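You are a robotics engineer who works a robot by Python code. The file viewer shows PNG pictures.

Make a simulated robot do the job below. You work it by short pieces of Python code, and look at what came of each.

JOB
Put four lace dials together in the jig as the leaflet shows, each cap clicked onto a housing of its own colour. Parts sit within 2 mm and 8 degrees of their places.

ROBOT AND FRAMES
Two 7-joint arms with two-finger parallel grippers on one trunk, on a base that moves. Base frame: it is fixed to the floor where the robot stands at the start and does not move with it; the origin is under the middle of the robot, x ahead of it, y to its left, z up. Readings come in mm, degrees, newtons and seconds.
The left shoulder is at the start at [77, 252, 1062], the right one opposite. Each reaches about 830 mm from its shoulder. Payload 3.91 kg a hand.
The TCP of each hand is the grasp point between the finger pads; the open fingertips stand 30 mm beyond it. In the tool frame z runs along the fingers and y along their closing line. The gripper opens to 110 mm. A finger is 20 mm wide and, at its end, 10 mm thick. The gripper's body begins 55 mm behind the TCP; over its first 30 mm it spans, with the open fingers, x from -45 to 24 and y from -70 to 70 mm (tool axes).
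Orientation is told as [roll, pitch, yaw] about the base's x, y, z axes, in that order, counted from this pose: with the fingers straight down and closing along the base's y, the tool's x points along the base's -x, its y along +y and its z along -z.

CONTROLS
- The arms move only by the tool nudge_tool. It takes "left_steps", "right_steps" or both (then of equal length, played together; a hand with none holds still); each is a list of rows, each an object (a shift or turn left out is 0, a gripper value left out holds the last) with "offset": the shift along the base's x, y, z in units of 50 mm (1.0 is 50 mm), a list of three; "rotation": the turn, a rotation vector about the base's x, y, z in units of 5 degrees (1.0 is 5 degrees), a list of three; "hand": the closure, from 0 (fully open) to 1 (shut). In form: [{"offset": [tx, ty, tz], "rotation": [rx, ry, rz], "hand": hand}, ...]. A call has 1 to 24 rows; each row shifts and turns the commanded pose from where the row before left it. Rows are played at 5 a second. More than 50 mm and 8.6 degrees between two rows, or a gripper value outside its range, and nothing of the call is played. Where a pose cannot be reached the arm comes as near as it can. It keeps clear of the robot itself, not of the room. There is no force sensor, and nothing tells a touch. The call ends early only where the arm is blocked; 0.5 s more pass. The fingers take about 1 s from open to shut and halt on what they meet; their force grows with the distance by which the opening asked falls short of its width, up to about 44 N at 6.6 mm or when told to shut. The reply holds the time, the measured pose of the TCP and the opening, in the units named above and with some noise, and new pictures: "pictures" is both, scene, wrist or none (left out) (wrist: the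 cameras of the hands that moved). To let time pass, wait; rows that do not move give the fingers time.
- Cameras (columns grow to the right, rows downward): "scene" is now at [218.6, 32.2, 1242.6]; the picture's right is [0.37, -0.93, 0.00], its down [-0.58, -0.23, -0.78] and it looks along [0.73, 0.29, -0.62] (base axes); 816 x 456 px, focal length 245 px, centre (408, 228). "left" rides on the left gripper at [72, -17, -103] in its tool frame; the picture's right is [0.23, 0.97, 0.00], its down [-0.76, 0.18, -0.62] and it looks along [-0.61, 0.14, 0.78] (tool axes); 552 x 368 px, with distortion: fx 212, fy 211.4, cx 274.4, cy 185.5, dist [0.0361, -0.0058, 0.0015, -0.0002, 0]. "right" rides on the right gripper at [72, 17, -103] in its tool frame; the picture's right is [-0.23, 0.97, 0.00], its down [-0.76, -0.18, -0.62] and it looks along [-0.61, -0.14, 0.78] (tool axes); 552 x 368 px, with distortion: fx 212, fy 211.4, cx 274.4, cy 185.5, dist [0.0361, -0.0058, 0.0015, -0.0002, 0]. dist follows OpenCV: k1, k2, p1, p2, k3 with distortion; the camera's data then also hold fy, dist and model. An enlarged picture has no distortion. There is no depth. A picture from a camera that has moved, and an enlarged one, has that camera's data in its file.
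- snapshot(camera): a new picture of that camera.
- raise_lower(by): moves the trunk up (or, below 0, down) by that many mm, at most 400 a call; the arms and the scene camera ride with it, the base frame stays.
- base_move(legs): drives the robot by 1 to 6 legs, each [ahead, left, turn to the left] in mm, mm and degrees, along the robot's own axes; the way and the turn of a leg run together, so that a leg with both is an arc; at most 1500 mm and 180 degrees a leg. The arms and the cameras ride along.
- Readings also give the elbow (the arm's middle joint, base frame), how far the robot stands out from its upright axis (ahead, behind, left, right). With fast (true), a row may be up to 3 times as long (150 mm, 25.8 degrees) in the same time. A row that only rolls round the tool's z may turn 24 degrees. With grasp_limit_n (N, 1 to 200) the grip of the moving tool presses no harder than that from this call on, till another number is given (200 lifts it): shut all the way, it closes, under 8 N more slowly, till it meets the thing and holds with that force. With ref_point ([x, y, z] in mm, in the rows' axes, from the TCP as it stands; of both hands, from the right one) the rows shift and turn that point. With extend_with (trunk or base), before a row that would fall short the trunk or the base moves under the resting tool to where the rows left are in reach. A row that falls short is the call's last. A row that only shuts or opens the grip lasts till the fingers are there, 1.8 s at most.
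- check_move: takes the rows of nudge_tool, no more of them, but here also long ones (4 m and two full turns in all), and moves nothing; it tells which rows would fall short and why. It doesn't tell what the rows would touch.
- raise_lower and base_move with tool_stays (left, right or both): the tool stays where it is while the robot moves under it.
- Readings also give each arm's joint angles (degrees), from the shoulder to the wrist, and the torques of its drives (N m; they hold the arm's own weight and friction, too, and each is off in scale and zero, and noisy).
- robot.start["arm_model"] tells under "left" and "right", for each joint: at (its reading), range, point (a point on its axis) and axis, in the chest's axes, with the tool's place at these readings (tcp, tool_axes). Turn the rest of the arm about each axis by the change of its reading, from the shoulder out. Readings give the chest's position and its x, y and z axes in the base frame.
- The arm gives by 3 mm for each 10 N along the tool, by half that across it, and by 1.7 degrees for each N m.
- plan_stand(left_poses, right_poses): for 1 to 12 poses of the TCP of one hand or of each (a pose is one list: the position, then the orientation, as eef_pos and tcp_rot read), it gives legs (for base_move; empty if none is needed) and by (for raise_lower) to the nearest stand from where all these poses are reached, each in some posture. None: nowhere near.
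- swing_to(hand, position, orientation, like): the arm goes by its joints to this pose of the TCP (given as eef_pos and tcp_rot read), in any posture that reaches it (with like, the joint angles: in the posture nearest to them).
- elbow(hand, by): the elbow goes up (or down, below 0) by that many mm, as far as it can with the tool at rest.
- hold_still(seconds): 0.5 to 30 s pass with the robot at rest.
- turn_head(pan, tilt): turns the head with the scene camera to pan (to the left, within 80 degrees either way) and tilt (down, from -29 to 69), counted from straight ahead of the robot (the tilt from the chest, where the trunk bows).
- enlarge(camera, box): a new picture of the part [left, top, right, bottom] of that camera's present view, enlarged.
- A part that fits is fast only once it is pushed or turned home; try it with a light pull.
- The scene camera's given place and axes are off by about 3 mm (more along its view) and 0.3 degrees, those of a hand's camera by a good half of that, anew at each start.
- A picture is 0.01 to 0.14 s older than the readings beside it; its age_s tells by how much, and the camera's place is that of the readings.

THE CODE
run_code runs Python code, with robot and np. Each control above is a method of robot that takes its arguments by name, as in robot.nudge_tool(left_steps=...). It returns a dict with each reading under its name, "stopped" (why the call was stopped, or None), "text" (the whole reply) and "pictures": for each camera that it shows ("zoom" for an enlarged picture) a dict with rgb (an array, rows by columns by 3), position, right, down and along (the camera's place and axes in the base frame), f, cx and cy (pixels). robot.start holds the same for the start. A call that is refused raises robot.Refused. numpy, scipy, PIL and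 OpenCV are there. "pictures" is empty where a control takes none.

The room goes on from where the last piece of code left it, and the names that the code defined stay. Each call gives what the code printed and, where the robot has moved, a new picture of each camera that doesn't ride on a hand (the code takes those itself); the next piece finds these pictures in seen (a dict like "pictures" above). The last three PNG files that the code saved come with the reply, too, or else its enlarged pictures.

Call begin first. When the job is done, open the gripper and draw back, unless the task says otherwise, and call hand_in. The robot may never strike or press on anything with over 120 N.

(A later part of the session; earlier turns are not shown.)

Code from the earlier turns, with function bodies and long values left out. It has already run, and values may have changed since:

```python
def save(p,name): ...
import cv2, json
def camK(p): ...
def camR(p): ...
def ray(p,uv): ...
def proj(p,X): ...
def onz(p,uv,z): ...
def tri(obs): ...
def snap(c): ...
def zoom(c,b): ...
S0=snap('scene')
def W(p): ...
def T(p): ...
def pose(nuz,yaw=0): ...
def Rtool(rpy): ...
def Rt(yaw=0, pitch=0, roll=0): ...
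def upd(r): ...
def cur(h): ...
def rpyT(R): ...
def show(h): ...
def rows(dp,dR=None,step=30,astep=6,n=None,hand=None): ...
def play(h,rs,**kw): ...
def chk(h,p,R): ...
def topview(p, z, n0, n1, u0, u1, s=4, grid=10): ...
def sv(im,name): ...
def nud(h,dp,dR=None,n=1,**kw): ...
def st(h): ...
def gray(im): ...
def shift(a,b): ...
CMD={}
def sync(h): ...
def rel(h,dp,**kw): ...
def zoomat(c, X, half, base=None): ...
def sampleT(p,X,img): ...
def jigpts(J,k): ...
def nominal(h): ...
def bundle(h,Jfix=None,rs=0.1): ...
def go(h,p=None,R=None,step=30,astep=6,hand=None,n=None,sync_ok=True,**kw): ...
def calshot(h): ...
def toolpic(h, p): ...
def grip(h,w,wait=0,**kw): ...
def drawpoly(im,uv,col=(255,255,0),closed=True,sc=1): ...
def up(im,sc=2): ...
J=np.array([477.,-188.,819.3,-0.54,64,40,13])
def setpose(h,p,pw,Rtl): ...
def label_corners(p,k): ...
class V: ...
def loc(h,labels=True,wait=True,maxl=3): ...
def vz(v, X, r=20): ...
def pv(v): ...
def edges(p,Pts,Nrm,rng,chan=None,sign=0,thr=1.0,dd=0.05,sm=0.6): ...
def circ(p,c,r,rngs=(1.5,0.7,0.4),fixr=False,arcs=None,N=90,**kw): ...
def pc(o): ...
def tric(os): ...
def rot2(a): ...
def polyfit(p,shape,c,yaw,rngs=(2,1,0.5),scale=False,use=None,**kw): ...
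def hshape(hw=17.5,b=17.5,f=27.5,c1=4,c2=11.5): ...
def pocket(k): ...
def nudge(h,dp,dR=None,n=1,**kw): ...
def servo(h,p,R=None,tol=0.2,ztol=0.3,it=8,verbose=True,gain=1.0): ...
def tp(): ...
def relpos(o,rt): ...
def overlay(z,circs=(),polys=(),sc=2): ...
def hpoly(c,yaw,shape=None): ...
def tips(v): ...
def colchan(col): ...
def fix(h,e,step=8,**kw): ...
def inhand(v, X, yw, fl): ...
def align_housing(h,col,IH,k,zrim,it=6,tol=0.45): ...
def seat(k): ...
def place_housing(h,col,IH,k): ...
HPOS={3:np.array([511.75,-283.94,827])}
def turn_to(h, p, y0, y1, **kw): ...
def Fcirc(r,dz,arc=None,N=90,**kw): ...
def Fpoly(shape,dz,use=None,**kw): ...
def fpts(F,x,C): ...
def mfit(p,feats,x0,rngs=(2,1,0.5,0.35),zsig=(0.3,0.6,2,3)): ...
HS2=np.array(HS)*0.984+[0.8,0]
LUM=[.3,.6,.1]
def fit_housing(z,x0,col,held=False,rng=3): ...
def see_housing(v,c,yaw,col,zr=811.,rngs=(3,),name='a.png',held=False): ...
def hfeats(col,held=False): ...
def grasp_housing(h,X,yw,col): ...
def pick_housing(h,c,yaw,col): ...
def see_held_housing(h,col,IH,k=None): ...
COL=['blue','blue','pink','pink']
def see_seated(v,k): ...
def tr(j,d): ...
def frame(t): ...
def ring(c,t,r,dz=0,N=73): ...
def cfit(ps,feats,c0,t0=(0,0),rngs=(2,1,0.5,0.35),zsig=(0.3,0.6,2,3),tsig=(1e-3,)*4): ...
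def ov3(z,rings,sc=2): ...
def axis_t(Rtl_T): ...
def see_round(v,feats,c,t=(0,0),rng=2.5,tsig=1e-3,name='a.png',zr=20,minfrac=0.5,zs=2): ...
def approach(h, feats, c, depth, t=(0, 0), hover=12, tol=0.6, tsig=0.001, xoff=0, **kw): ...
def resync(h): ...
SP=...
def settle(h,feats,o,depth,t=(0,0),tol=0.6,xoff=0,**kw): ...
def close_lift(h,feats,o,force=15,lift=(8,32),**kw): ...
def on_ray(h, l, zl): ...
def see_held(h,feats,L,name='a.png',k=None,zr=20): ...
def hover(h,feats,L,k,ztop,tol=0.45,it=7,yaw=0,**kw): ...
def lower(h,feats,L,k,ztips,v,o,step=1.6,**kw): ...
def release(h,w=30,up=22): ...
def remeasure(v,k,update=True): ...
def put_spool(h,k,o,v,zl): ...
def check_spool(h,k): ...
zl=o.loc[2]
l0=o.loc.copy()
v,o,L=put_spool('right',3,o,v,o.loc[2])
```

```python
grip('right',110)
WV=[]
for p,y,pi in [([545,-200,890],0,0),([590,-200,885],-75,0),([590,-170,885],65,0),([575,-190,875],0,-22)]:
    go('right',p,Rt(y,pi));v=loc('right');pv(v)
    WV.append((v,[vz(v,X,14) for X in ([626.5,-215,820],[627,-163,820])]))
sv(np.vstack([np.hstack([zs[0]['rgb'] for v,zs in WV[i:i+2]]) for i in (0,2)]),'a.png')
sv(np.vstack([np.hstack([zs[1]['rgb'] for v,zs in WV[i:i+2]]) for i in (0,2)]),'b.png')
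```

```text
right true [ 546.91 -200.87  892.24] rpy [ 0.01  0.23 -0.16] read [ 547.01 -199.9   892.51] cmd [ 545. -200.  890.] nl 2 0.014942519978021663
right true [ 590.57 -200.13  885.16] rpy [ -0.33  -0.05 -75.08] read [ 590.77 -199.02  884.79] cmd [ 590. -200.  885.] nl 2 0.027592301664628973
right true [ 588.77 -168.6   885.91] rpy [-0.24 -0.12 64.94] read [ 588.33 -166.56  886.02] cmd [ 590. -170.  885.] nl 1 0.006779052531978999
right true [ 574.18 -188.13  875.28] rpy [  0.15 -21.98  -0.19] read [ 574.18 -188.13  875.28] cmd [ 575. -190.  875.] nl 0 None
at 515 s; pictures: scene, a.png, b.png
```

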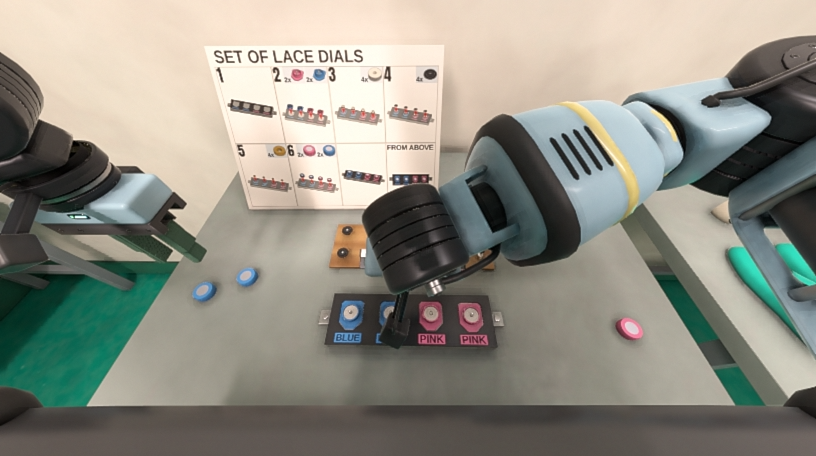

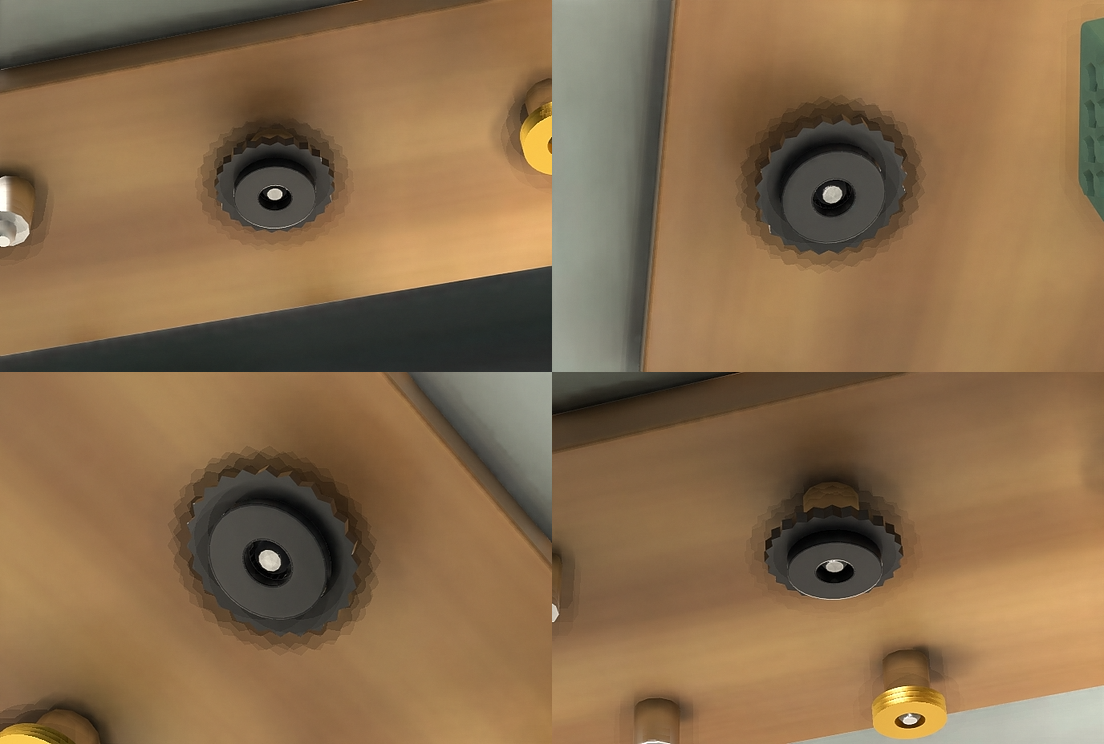

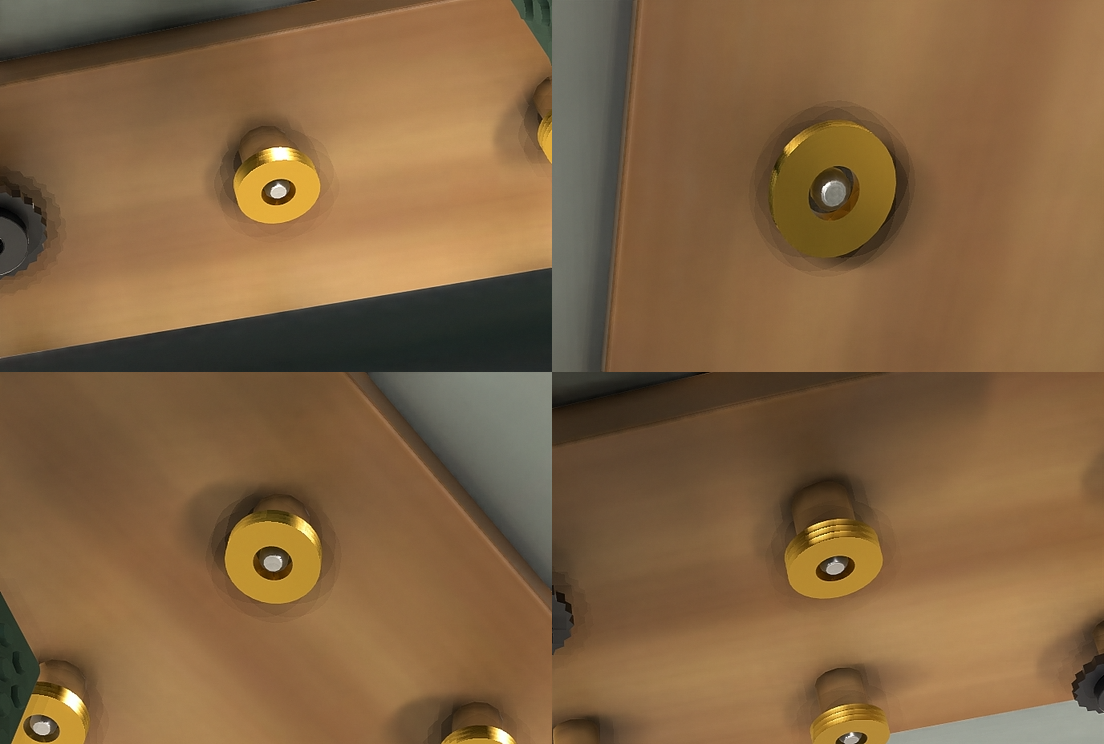

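```python
def trw(j,d):
    X,e=tri([(WV[i][1][j],(x%552,y%372)) for i,(x,y) in d.items()]);return T(X),e
Xw,e=trw(0,{0:(275,197),1:(833,197),2:(267,562)});print('wheel',Xw,e,trw(0,{0:(275,194),1:(832,194),2:(269,560)}))
Xs,e=trw(1,{0:(278,191),1:(833,192),2:(272,563)});print('spring',Xs,e,trw(1,{0:(278,191),1:(833,192),2:(272,563)}))
oh=[circ(zs[0],Xw,3.2,chan=LUM,sign=1,rngs=(0.8,0.4),N=48) for v,zs in WV];print([pc(o) for o in oh],tric(oh[:3]));cw=tric(oh[:3])[0]
oh=[circ(zs[1],Xs,3.0,chan=[1,1,-1],sign=1,rngs=(0.8,0.4),N=48) for v,zs in WV];print([pc(o) for o in oh],tric(oh[:3]));cs=tric(oh[:3])[0]
def crop(im,c,h=70,sc=2): 
    x,y=(c*sc).astype(int);return im[y-h*sc:y+h*sc,x-h*sc:x+h*sc]
rows_=[]
for j,c,rg in ((0,cw,[(3.2,0),(8,0),(11.5,-2.3),(11.5,-4.3)]),(1,cs,[(3,0),(8,0),(8,-3.5)])):
    row=[]
    for i in (0,2,3):
        z=WV[i][1][j];cc=c
        if i==3: cc=circ(z,c,3.1,chan=LUM if j==0 else [1,1,-1],sign=1,rngs=(1.5,0.8,0.4),N=48,fixr=True).c
        row.append(cv2.resize(crop(ov3(z,[ring(cc,(0,0),r,dz) for r,dz in rg],sc=3),proj(z,W(cc))[0],h=95,sc=3),(520,520)))
    rows_.append(np.hstack(row))
sv(np.vstack(rows_),'a.png')
```

```text
wheel [ 626.78 -215.48  822.12] [0.11, 0.08, 0.05] (array([ 626.76, -215.44,  821.33]), [0.1, 0.07, 0.06])
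spring [ 627.28 -163.39  821.12] [0.17, 0.05, 0.21] (array([ 627.28, -163.39,  821.12]), [0.17, 0.05, 0.21])
['c [ 626.87 -215.53  822.12] r 2.98 n 48/48 rms 0.039', 'c [ 626.86 -215.75  822.12] r 3.03 n 48/48 rms 0.038', 'c [ 626.98 -215.37  822.12] r 3.05 n 46/48 rms 0.065', 'c [ 627.63 -214.29  822.12] r 2.97 n 44/48 rms 0.048'] (array([ 626.73, -215.48,  822.46]), array([2.97, 3.02, 3.04]), [0.12, 0.09, 0.11])
['c [ 627.25 -163.47  821.12] r 2.96 n 48/48 rms 0.014', 'c [ 627.34 -163.56  821.12] r 2.98 n 46/48 rms 0.033', 'c [ 627.44 -163.22  821.12] r 2.98 n 48/48 rms 0.011', 'c [ 627.83 -162.47  821.12] r 2.75 n 24/48 rms 0.105'] (array([ 627.24, -163.44,  821.35]), array([2.96, 2.97, 2.97]), [0.15, 0.08, 0.14])
at 515 s; pictures: a.png
```

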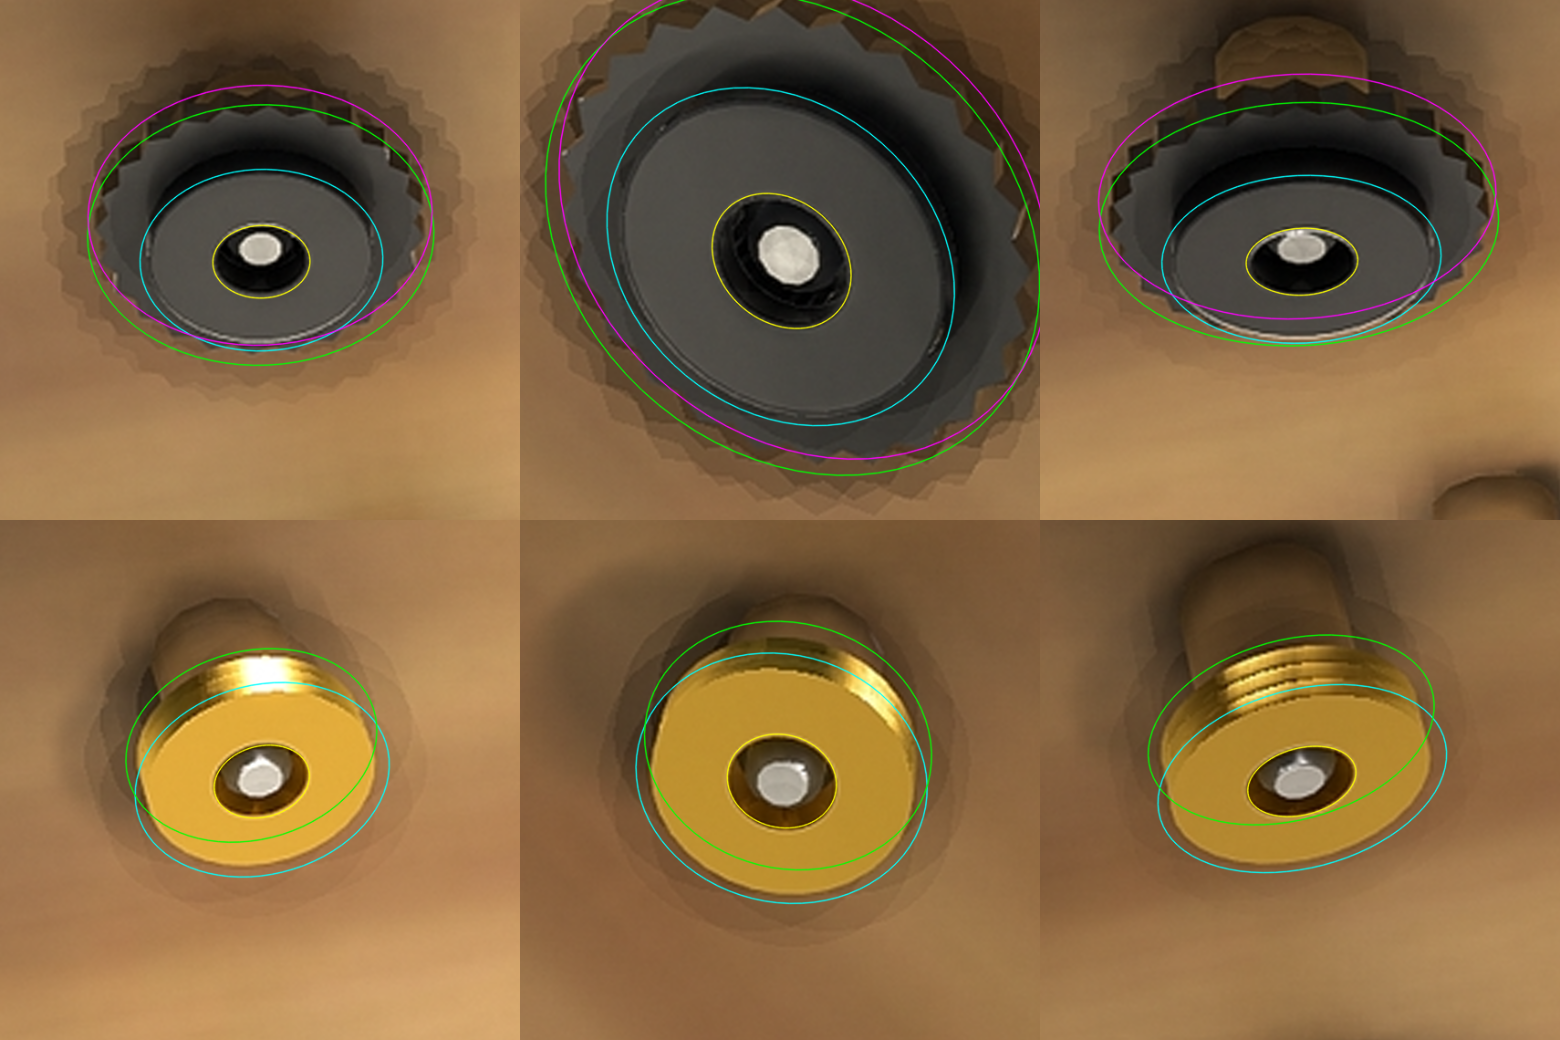

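```python
def radial(zs,c,r,dz,arc,rng=0.6,**kw):
    out=[]
    for z in zs:
        F=Fcirc(r,dz,arc=arc);pts,nr=fpts(F,np.r_[c,0],T(z['position']))
        off,stg=edges(z,np.c_[c[:2]+pts,np.full(len(pts),c[2]+dz)],np.c_[nr,0*nr[:,0]],rng,**kw);out.append((round(r+np.nanmedian(off),2),round(float(np.nanstd(off)),2),int((~np.isnan(off)).sum()),len(off)))
    return out
zw=[WV[i][1][0] for i in range(3)];zs_=[WV[i][1][1] for i in range(3)]
print(radial(zw,cw,7.4,0,(0,80),chan=LUM,sign=-1),radial(zw,cw,7.4,0,(100,180),chan=LUM,sign=-1,thr=.5))
print(radial(zs_,cs,7.2,0,(0,80),thr=.6),radial(zs_,cs,7.2,0,(100,180),thr=.6))
WH=[Fcirc(3.0,0,N=60,chan=LUM,sign=1,thr=0.6),dict(Fcirc(7.4,0,arc=(0,85),N=60,chan=LUM,sign=-1,thr=0.6),maxr=0.6)]
grip('right',31)
go('right',[600,-215,890],Rt(0));go('right',[626.7,-215.5,868],step=15)
v,o=approach('right',WH,[626.7,-215.5,822.4],5.0,zs=0.15)
```

```text
[(np.float64(7.57), 0.11, 40, 40), (np.float64(7.34), 0.07, 40, 40), (np.float64(7.37), 0.12, 40, 40)] [(np.float64(7.36), 0.11, 40, 40), (np.float64(7.55), 0.17, 40, 40), (np.float64(7.41), 0.17, 40, 40)]
[(np.float64(7.32), 0.13, 40, 40), (np.float64(7.3), 0.17, 40, 40), (np.float64(7.1), 0.21, 38, 40)] [(np.float64(7.02), 0.06, 40, 40), (np.float64(7.25), 0.08, 39, 40), (np.float64(7.32), 0.06, 40, 40)]
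part [ 626.53 -213.86  822.46] tilt [-0.01  0.  ] in tool(from tips) [-0.76 -1.98 16.73] [(53, 60), (27, 28)] [0.02 0.01]
part [ 627.41 -213.91  822.54] tilt [-0.01  0.  ] in tool(from tips) [ 0.6   0.55 11.64] [(55, 60), (28, 29)] [0.03 0.02]
part [ 626.56 -213.74  822.5 ] tilt [ 0. -0.] in tool(from tips) [1.23 1.69 0.88] [(58, 60), (24, 28)] [ 0.01 -0.05]
part [ 626.46 -214.6   822.47] tilt [-0. -0.] in tool(from tips) [-0.36 -0.57 -2.82] [(58, 60), (28, 29)] [ 0.02 -0.03]
part [ 626.48 -214.31  822.51] tilt [-0.01  0.  ] in tool(from tips) [-0.39  0.48 -3.89] [(58, 60), (28, 29)] [0.02 0.01]
part [ 625.62 -214.41  822.46] tilt [ 0. -0.] in tool(from tips) [-0.16 -0.54 -5.47] [(59, 60), (29, 29)] [ 0.01 -0.05]
at 528 s; pictures: scene, a.png
```

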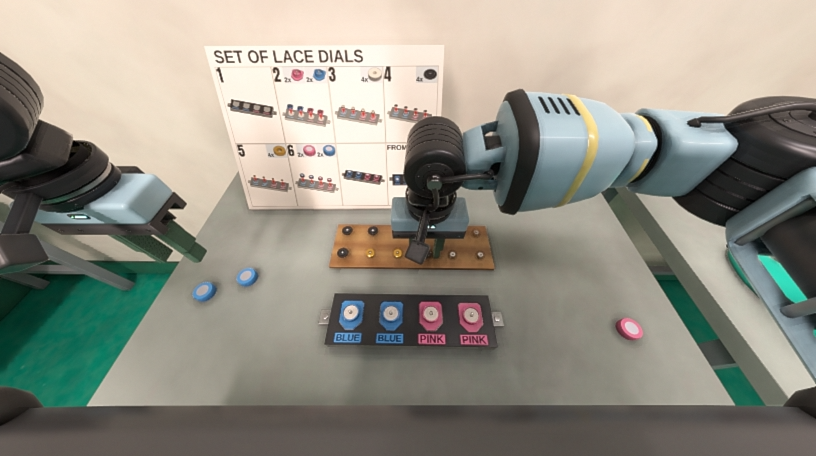

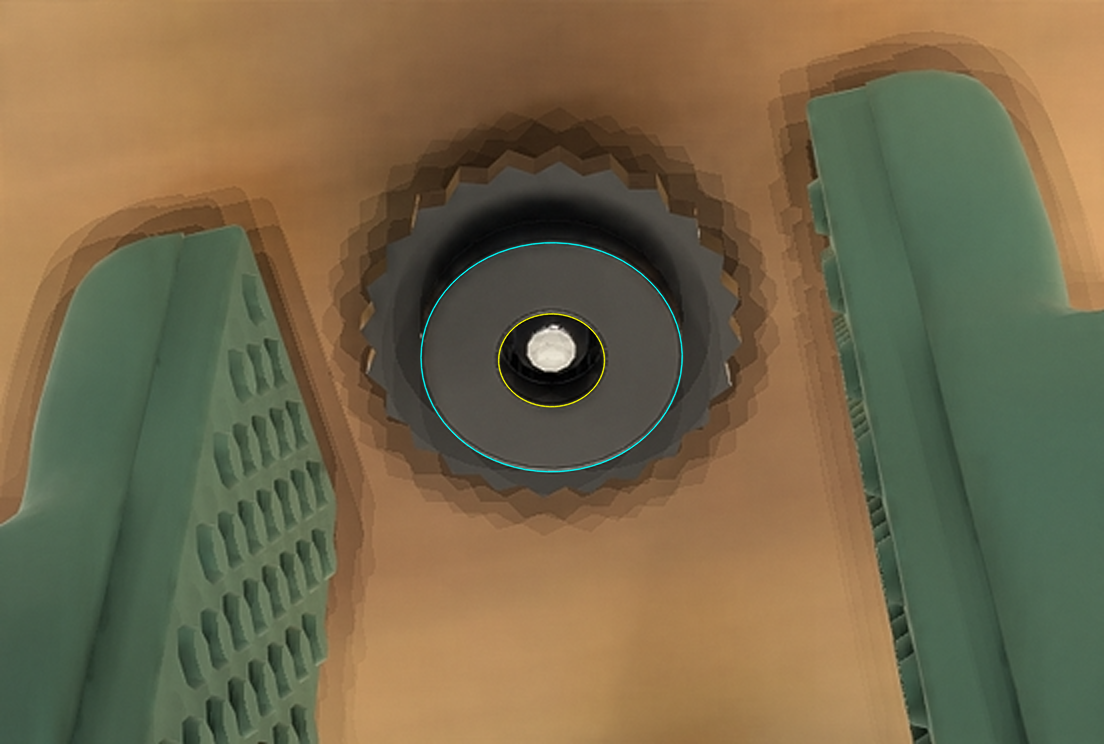

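```python
zl=o.loc[2];v,o=close_lift('right',WH,o,force=12,zs=0.5,minfrac=0.3);sv(ov3(o.z,[ring(o.c,o.t,7.4),ring(o.c,o.t,3),ring(o.c,o.t,11,-2.3)]),'b.png')
L=on_ray('right',o.loc,zl);print(L)
go('right',CMD['right'][0]*[1,1,0]+[0,0,890])
v,o=hover('right',WH,L,0,833.4+4.3+3)
```

```text
width 21.5
part [ 627.26 -214.41  861.66] tilt [-0.96 -0.29] in tool(from tips) [-0.33 -0.07 -5.37] [(30, 60), (28, 28)] [ 0.03 -0.02]
w 21.5 tool tilt [-0.19  0.09]
[-0.27 -0.06 -5.47]
top [514.58 -91.48 849.72] err [-0.03 -0.68] loc [-0.16  0.03 -5.47] [(34, 60), (26, 29)] tips z 844.25 rpy [ 0.02  0.13 -0.1 ] nl 3 cmd-true z -3.02
top [513.3  -92.98 840.62] err [1.26 0.83] loc [-0.01 -0.25 -5.47] [(36, 60), (24, 29)] tips z 835.14 rpy [ 0.03  0.09 -0.09] nl 3 cmd-true z -2.94
top [514.44 -91.91 840.47] err [ 0.12 -0.24] loc [-0.14 -0.17 -5.47] [(33, 60), (25, 29)] tips z 835.00 rpy [-0.02  0.06 -0.1 ] nl 3 cmd-true z -2.74
at 538 s; pictures: scene, b.png, a.png
```

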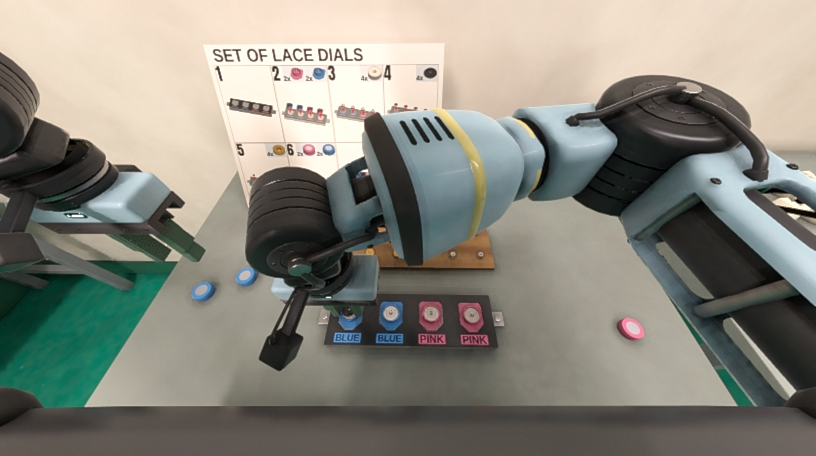

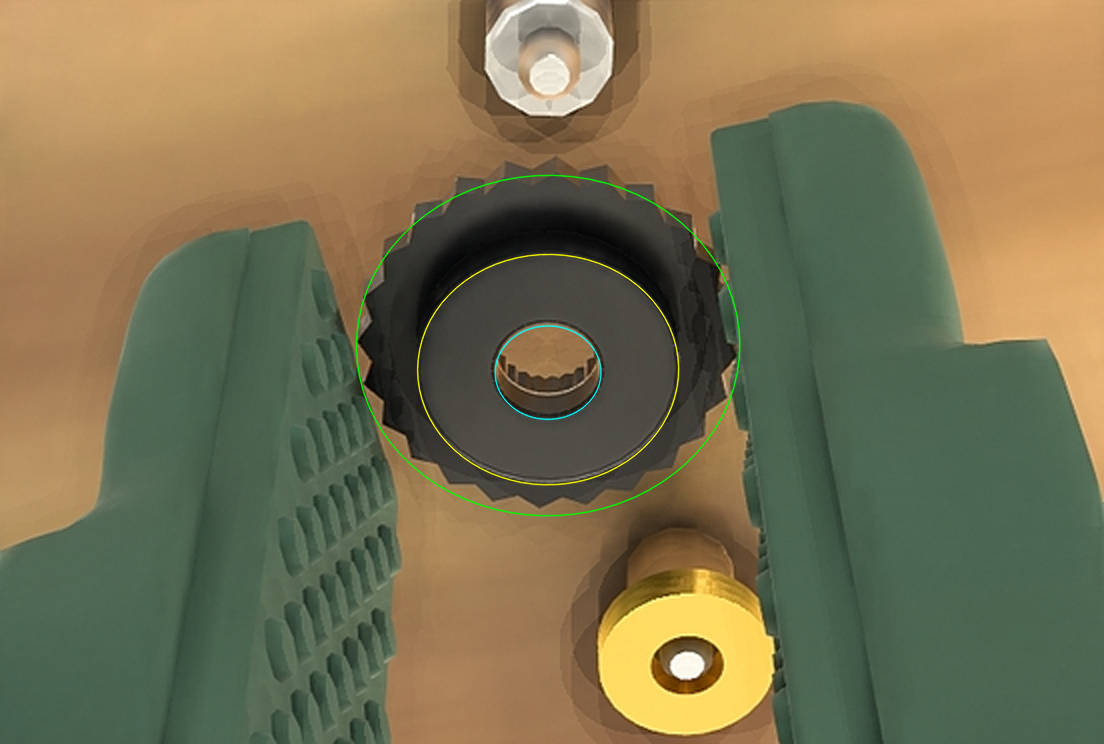

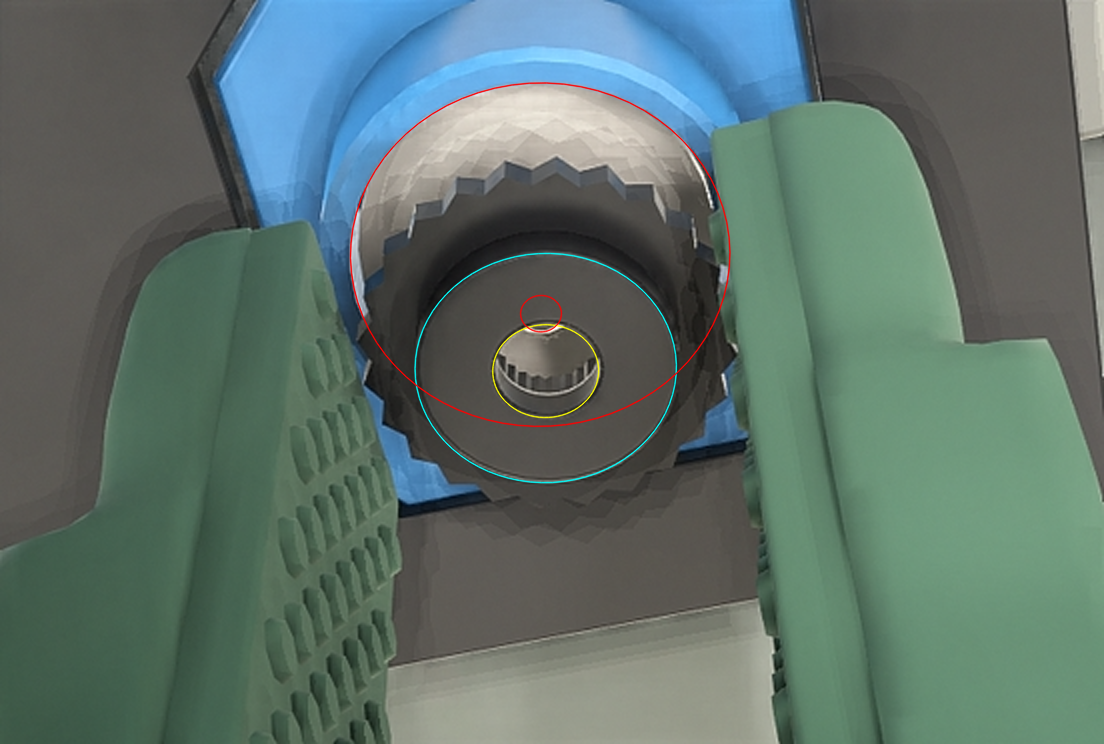

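```python
WHH=[dict(Fcirc(3.0,0,N=40,thr=0.6),maxr=0.4),dict(Fcirc(7.4,0,arc=(0,85),N=90,chan=LUM,sign=-1,thr=0.5),maxr=0.7)]
v,o=lower('right',WHH,L,0,828.0,v,o,step=2.3);sv(o.im,'b.png')
def two_view(h,k,feats,ztop,rng=1.0):
    # height of the top part from two label-located views
    vs=[loc(h)];zs=[vz(vs[0],np.r_[HPOS[k][:2],ztop],18)]
    go(h,[HPOS[k][0]+45,HPOS[k][1],878]);vs.append(loc(h));zs.append(vz(vs[1],np.r_[HPOS[k][:2],ztop],18))
    os=[cfit(z,feats,[*HPOS[k][:2],ztop],rngs=(rng,.5,.35),zsig=(.01,)*3) for z in zs]
    X,e=tri([(z,proj(z,W(o.c))[0]) for z,o in zip(zs,os)]);X=T(X)
    print('top',k,X,e,'off axis',X[:2]-HPOS[k][:2],[o.inl for o in os],[v.nl for v in vs])
    sv(np.hstack([ov3(z,[ring(X,(0,0),F['r'],F['dz']) for F in feats]+[ring(HPOS[k],(0,0),13.1)])[72:672,252:852] for z in zs]),'a.png')
    f=polyfit(vz(vs[0],HPOS[k]-[0,0,3],30),HS2,[*HPOS[k][:2],818.5],J[3],chan=colchan(COL[k]),sign=-1,rngs=(1.0,0.6,0.4))
    print('flange shift',f.c[:2]-HPOS[k][:2],round(f.yaw,2),f.n)
    if f.n>120: HPOS[k][:2]=f.c[:2]+[0.12,-0.03]
    return X
WHS=[dict(Fcirc(7.4,0,arc=(0,85),N=90,chan=LUM,sign=-1,thr=0.5)),dict(Fcirc(7.4,0,arc=(95,180),N=90,thr=0.4),maxr=0.4),dict(Fcirc(3.0,0,arc=(0,90),N=40,thr=0.6),maxr=0.4)]
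if tips(v)[2]<828.8:
    release('right',32);two_view('right',0,WHS,828.6)
```

```text
top [514.36 -92.82 838.4 ] err [0.2  0.66] loc [-0.1  -0.05 -5.47] [(36, 40), (42, 43)] tips z 832.93 rpy [-0.02  0.08 -0.1 ] nl 3 cmd-true z -2.97
top [514.3  -91.77 835.57] err [ 0.26 -0.38] loc [-0.11 -0.08 -5.47] [(37, 40), (43, 43)] tips z 830.10 rpy [ 0.03  0.08 -0.07] nl 3 cmd-true z -2.44
top [513.98 -92.86 832.95] err [0.58 0.71] loc [-0.12 -0.06 -5.47] [(34, 40), (42, 43)] tips z 827.48 rpy [-0.02  0.09 -0.09] nl 3 cmd-true z -1.92
top 0 [514.16 -92.86 829.15] [0.0, 0.0] off axis [-0.39 -0.71] [[(42, 42), (42, 42), (19, 20)], [(41, 42), (42, 42), (18, 20)]] [3, 1]
flange shift [ 1.17 -0.2 ] 4.65 8
at 546 s; pictures: scene, b.png, a.png
```

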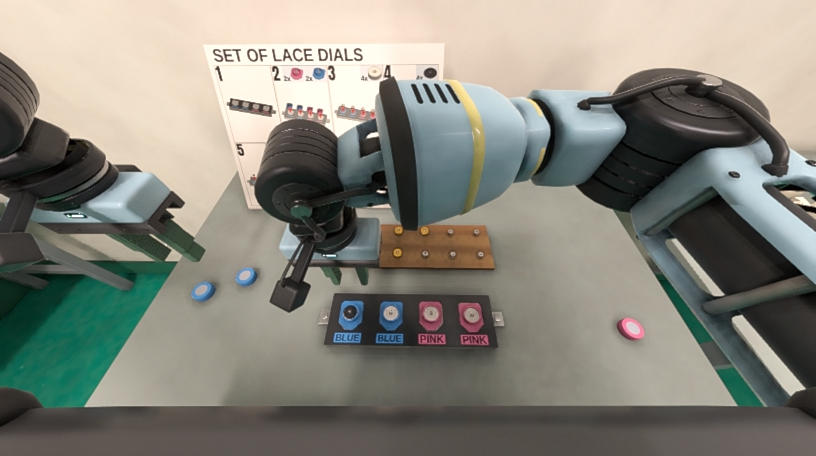

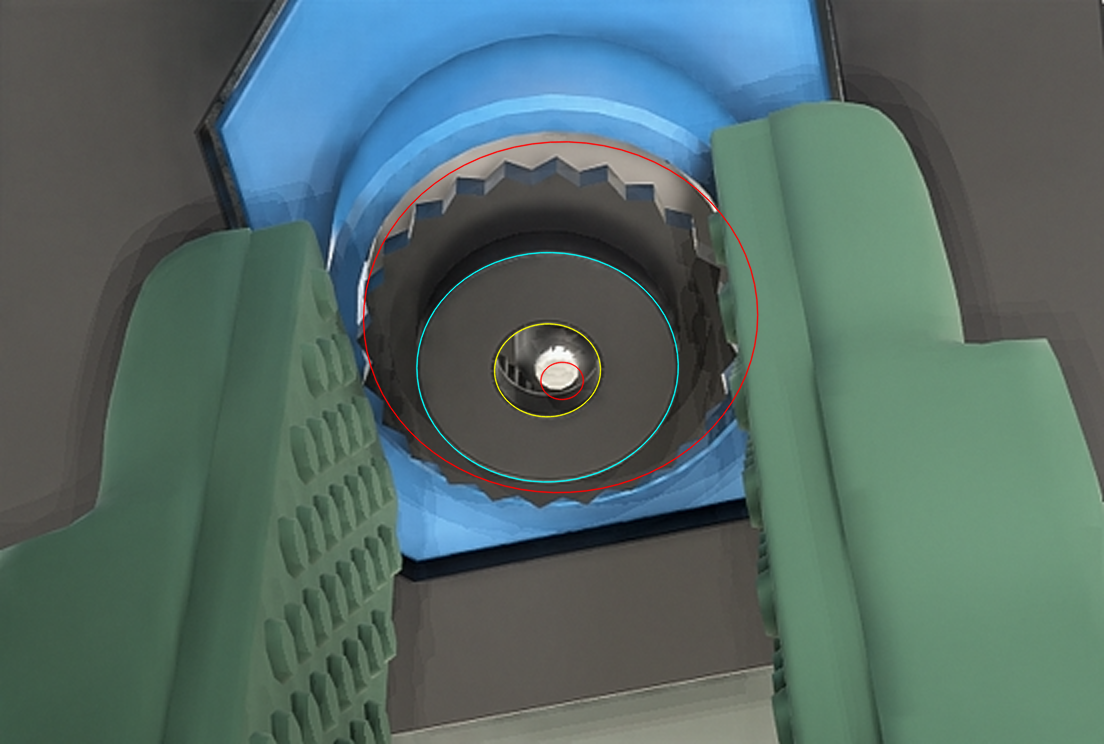

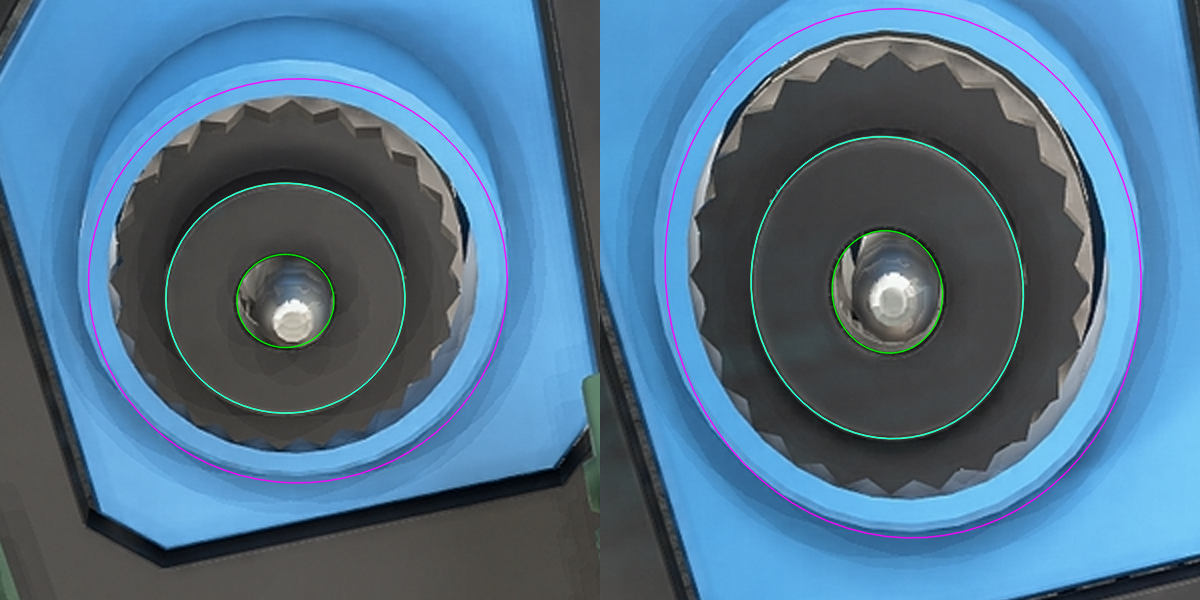

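```python
Sx=snap('scene')
print('leaflet top',[T(tri([(S0,a),(Sx,b)])[0]) for a,b in [((390,116),(444,43))]],T(onz(Sx,(247,208),800)))
def two_view(h,k,feats,ztop,rng=1.0,name='a.png'):
    vs=[loc(h)];zs=[vz(vs[0],np.r_[HPOS[k][:2],ztop],18)];zf=vz(vs[0],HPOS[k]-[0,0,3],30)
    f=polyfit(zf,HS2,[*HPOS[k][:2],818.5],J[3],chan=colchan(COL[k]),sign=-1,rngs=(1.2,0.6,0.4))
    print('flange shift',f.c[:2]-HPOS[k][:2],round(f.yaw,2),f.n)
    if f.n>120: HPOS[k][:2]=f.c[:2]+[0.12,-0.03]
    go(h,[HPOS[k][0]+45,HPOS[k][1],880]);vs.append(loc(h));zs.append(vz(vs[1],np.r_[HPOS[k][:2],ztop],18))
    os=[cfit(z,feats,[*HPOS[k][:2],ztop],rngs=(rng,.5,.35),zsig=(.01,)*3) for z in zs]
    X,e=tri([(z,proj(z,W(o.c))[0]) for z,o in zip(zs,os)]);X=T(X)
    print('top',k,X,e,'off axis',X[:2]-HPOS[k][:2],[o.inl for o in os],[v.nl for v in vs])
    sv(np.hstack([ov3(z,[ring(X,(0,0),F['r'],F['dz']) for F in feats]+[ring(HPOS[k],(0,0),11.53)])[72:672,252:852] for z in zs]),name)
    return X
def get_wheel(h,c):
    grip(h,31)
    go(h,[c[0],c[1],886],Rt(0));go(h,[c[0],c[1],866],step=15)
    v,o=approach(h,WH,[c[0],c[1],822.4],5.0,zs=0.15,rng=3)
    zl=o.loc[2];v,o=close_lift(h,WHH,o,force=12,zs=0.3,minfrac=0.3)
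    L=on_ray(h,o.loc,zl);print('L',L);go(h,CMD[h][0]*[1,1,0]+[0,0,890]);return L
def put_wheel(h,k,L):
    v,o=hover(h,WHH,L,k,833.4+4.3+2.5)
    v,o=lower(h,WHH,L,k,828.2,v,o,step=2.3);sv(o.im,'b.png')
    if tips(v)[2]<829.0:
        release(h,32);return two_view(h,k,WHS,829)
    print('NOT RELEASED')
L=get_wheel('right',[628,-58.5]);put_wheel('right',1,L)
```

```text
leaflet top [array([ 822.8 , -238.73, 1087.32])] [751.67 180.75 800.  ]
part [627.96 -57.36 822.44] tilt [-0.01  0.  ] in tool(from tips) [-0.53  0.4  17.02] [(58, 60), (29, 29)] [ 0.04 -0.  ]
part [627.97 -57.79 822.44] tilt [-0.  0.] in tool(from tips) [-0.34 -0.7  10.98] [(60, 60), (29, 29)] [-0.   -0.01]
part [628.55 -58.15 822.41] tilt [ 0. -0.] in tool(from tips) [0.06 0.64 1.27] [(60, 60), (28, 29)] [-0.   -0.03]
part [628.62 -57.84 822.42] tilt [-0. -0.] in tool(from tips) [-1.36 -0.34 -4.75] [(58, 60), (29, 29)] [-0.02  0.  ]
part [628.3  -57.73 822.43] tilt [-0. -0.] in tool(from tips) [ 0.26  0.21 -5.72] [(59, 60), (29, 29)] [-0.01  0.  ]
part [627.49 -58.51 822.42] tilt [-0.  0.] in tool(from tips) [ 0.21  0.18 -4.7 ] [(59, 60), (29, 29)] [-0.01 -0.01]
width 21.3
part [629.54 -56.34 862.79] tilt [-0.99  0.77] in tool(from tips) [ 0.03 -0.1  -4.36] [(38, 40), (43, 43)] [-0.01 -0.02]
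w 21.3 tool tilt [0.17 0.21]
L [ 0.22 -0.06 -4.7 ]
top [ 511.6  -158.05  846.56] err [1.88 1.3 ] loc [ 0.17 -0.05 -4.69] [(37, 40), (42, 43)] tips z 841.86 rpy [-0.03 -0.1  -0.11] nl 3 cmd-true z -0.36
top [ 513.24 -156.97  839.32] err [0.24 0.22] loc [ 0.12 -0.06 -4.7 ] [(32, 40), (41, 43)] tips z 834.62 rpy [-0.02 -0.12 -0.13] nl 3 cmd-true z 0.52
top [ 514.3  -156.95  840.36] err [-0.82  0.2 ] loc [ 0.13 -0.05 -4.69] [(35, 40), (42, 43)] tips z 835.67 rpy [-0.05 -0.14 -0.14] nl 3 cmd-true z 0.05
top [ 513.24 -156.96  840.37] err [0.24 0.21] loc [ 0.12 -0.05 -4.7 ] [(33, 40), (41, 43)] tips z 835.67 rpy [-0.02 -0.11 -0.12] nl 3 cmd-true z -0.06
top [ 514.76 -156.86  838.94] err [-1.29  0.11] loc [ 0.12 -0.06 -4.7 ] [(34, 40), (42, 43)] tips z 834.25 rpy [-0.02 -0.2  -0.13] nl 3 cmd-true z -0.93
top [ 513.8  -156.99  836.2 ] err [-0.33  0.24] loc [ 0.12 -0.09 -4.7 ] [(35, 40), (42, 43)] tips z 831.51 rpy [-0.03 -0.12 -0.12] nl 3 cmd-true z -0.49
top [ 512.77 -156.98  833.12] err [0.7  0.23] loc [ 0.11 -0.05 -4.7 ] [(36, 40), (42, 43)] tips z 828.42 rpy [-0.02 -0.1  -0.12] nl 3 cmd-true z 0.29
flange shift [-0.31 -0.01] -0.5 183
top 1 [ 512.6  -156.92  829.5 ] [0.07, 0.07] off axis [-0.68 -0.13] [[(42, 43), (39, 43), (18, 20)], [(39, 42), (42, 42), (15, 20)]] [3, 2]
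at 573 s; pictures: scene, b.png, a.png
```

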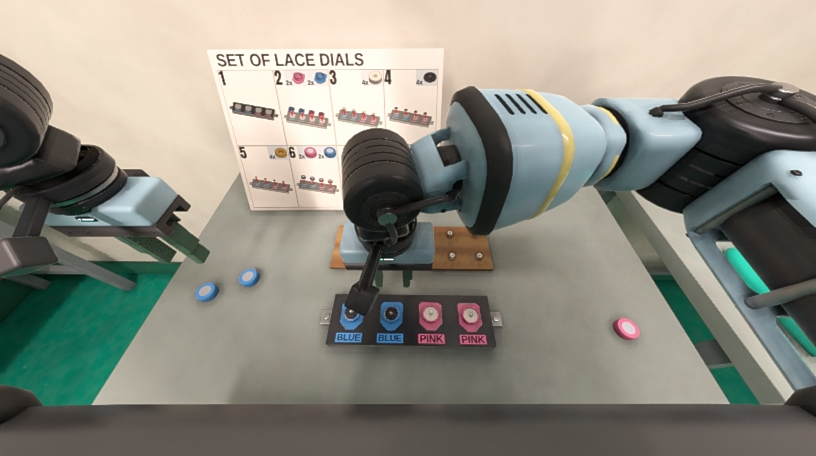

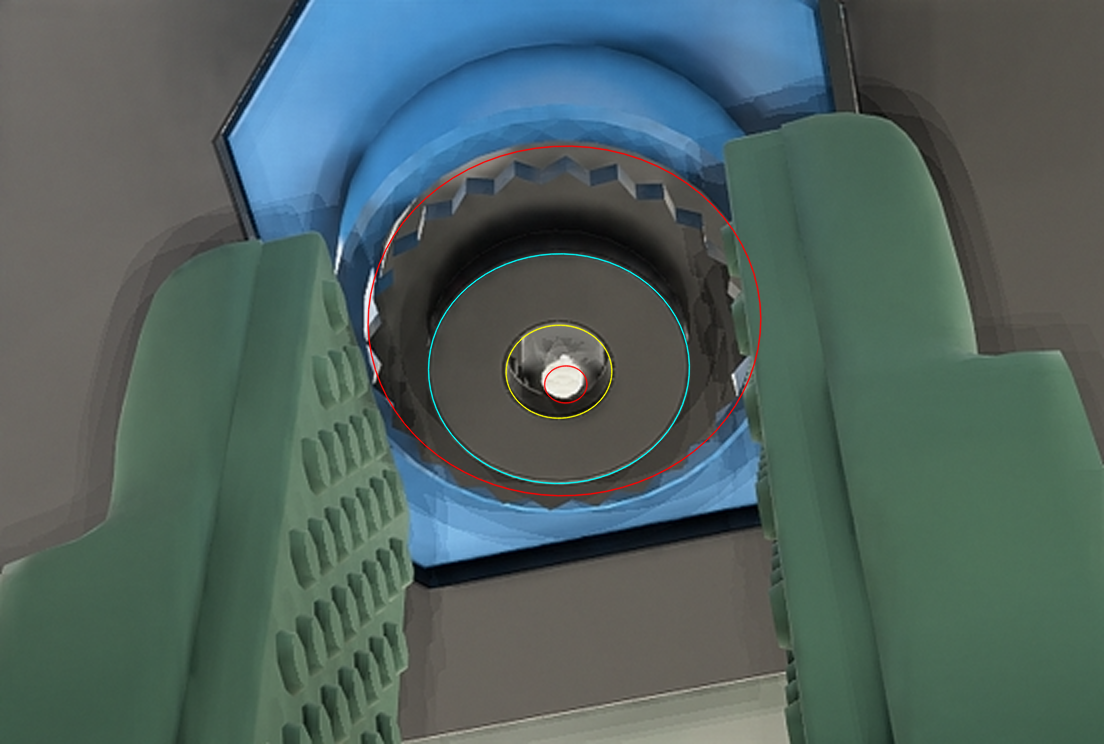

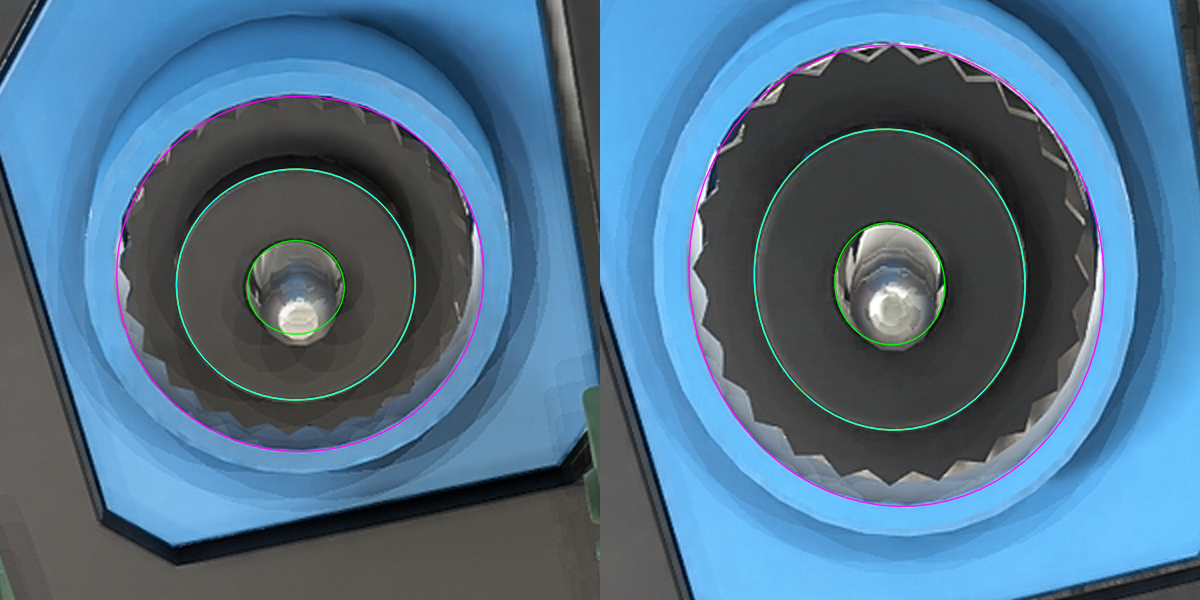

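```python
L=get_wheel('right',[680,-110]);put_wheel('right',2,L)
```

```text
go: off by [-1.88 -3.74  1.7 ] 0.24 None []
part [ 680.53 -110.17  822.46] tilt [-0.01  0.  ] in tool(from tips) [-2.85  2.82 15.22] [(60, 60), (28, 28)] [0.02 0.01]
part [ 678.77 -110.46  822.44] tilt [0. 0.] in tool(from tips) [ 1.3  -0.65 10.46] [(55, 60), (28, 29)] [ 0.01 -0.02]
part [ 679.68 -110.73  822.42] tilt [0. 0.] in tool(from tips) [ 1.28 -0.6  11.89] [(58, 60), (28, 29)] [ 0.   -0.03]
part [ 679.94 -111.79  822.45] tilt [-0.01  0.  ] in tool(from tips) [-1.22 -0.78  2.95] [(59, 60), (29, 29)] [0.01 0.01]
part [ 680.17 -110.43  822.5 ] tilt [-0.01  0.  ] in tool(from tips) [-0.22  0.27 -4.78] [(60, 60), (29, 29)] [0.   0.02]
width 21.3
part [ 680.05 -110.16  861.88] tilt [-1.33  2.04] in tool(from tips) [-0.37 -0.14 -4.57] [(39, 40), (43, 43)] [-0.01 -0.01]
w 21.3 tool tilt [-0.1  -0.09]
L [-0.25 -0.12 -4.78]
go: off by [-5.15 -0.31  3.1 ] 0.47 None []
go: off by [ 3.67 -0.68 -1.82] 0.28 None []
top [ 516.47 -221.39  845.07] err [-3.1   1.29] loc [-0.34 -0.08 -4.78] [(31, 40), (42, 43)] tips z 840.29 rpy [ 0.06 -0.15 -0.14] nl 3 cmd-true z -0.69
top [ 513.45 -219.32  841.01] err [-0.08 -0.77] loc [-0.33 -0.08 -4.78] [(33, 40), (41, 43)] tips z 836.24 rpy [ 0.06 -0.05 -0.14] nl 3 cmd-true z -1.50
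top [ 513.48 -219.39  839.08] err [-0.11 -0.7 ] loc [-0.33 -0.08 -4.78] [(31, 40), (41, 43)] tips z 834.30 rpy [ 0.09 -0.11 -0.15] nl 3 cmd-true z -0.10
top [ 513.46 -220.42  839.11] err [-0.09  0.33] loc [-0.34 -0.09 -4.78] [(32, 40), (41, 43)] tips z 834.33 rpy [ 0.07 -0.16 -0.15] nl 3 cmd-true z 0.60
top [ 513.46 -220.45  840.13] err [-0.09  0.36] loc [-0.34 -0.11 -4.78] [(31, 40), (41, 43)] tips z 835.35 rpy [ 0.07 -0.1  -0.15] nl 3 cmd-true z 0.29
top [ 513.62 -221.42  837.53] err [-0.25  1.32] loc [-0.33 -0.11 -4.78] [(32, 40), (41, 43)] tips z 832.75 rpy [ 0.09 -0.11 -0.14] nl 3 cmd-true z 0.59
top [ 513.65 -221.36  836.07] err [-0.28  1.27] loc [-0.32 -0.1  -4.78] [(36, 40), (41, 43)] tips z 831.29 rpy [ 0.09 -0.08 -0.15] nl 3 cmd-true z -0.25
top [ 514.27 -219.81  833.6 ] err [-0.9  -0.29] loc [-0.34 -0.11 -4.78] [(34, 40), (41, 43)] tips z 828.82 rpy [ 0.07 -0.05 -0.14] nl 3 cmd-true z -0.08
top [ 514.24 -219.83  832.61] err [-0.87 -0.26] loc [-0.35 -0.11 -4.78] [(35, 40), (41, 43)] tips z 827.83 rpy [ 0.08 -0.1  -0.14] nl 3 cmd-true z 0.21
flange shift [-0.14  0.01] -0.54 186
go: off by [-0.09 -3.58 -2.7 ] 0.24 None []
top 2 [ 513.41 -219.4   830.44] [0.25, 0.25] off axis [0.06 0.71] [[(42, 42), (34, 42), (17, 20)], [(25, 42), (24, 42), (12, 20)]] [3, 0]
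at 605 s; pictures: scene, b.png, a.png
```

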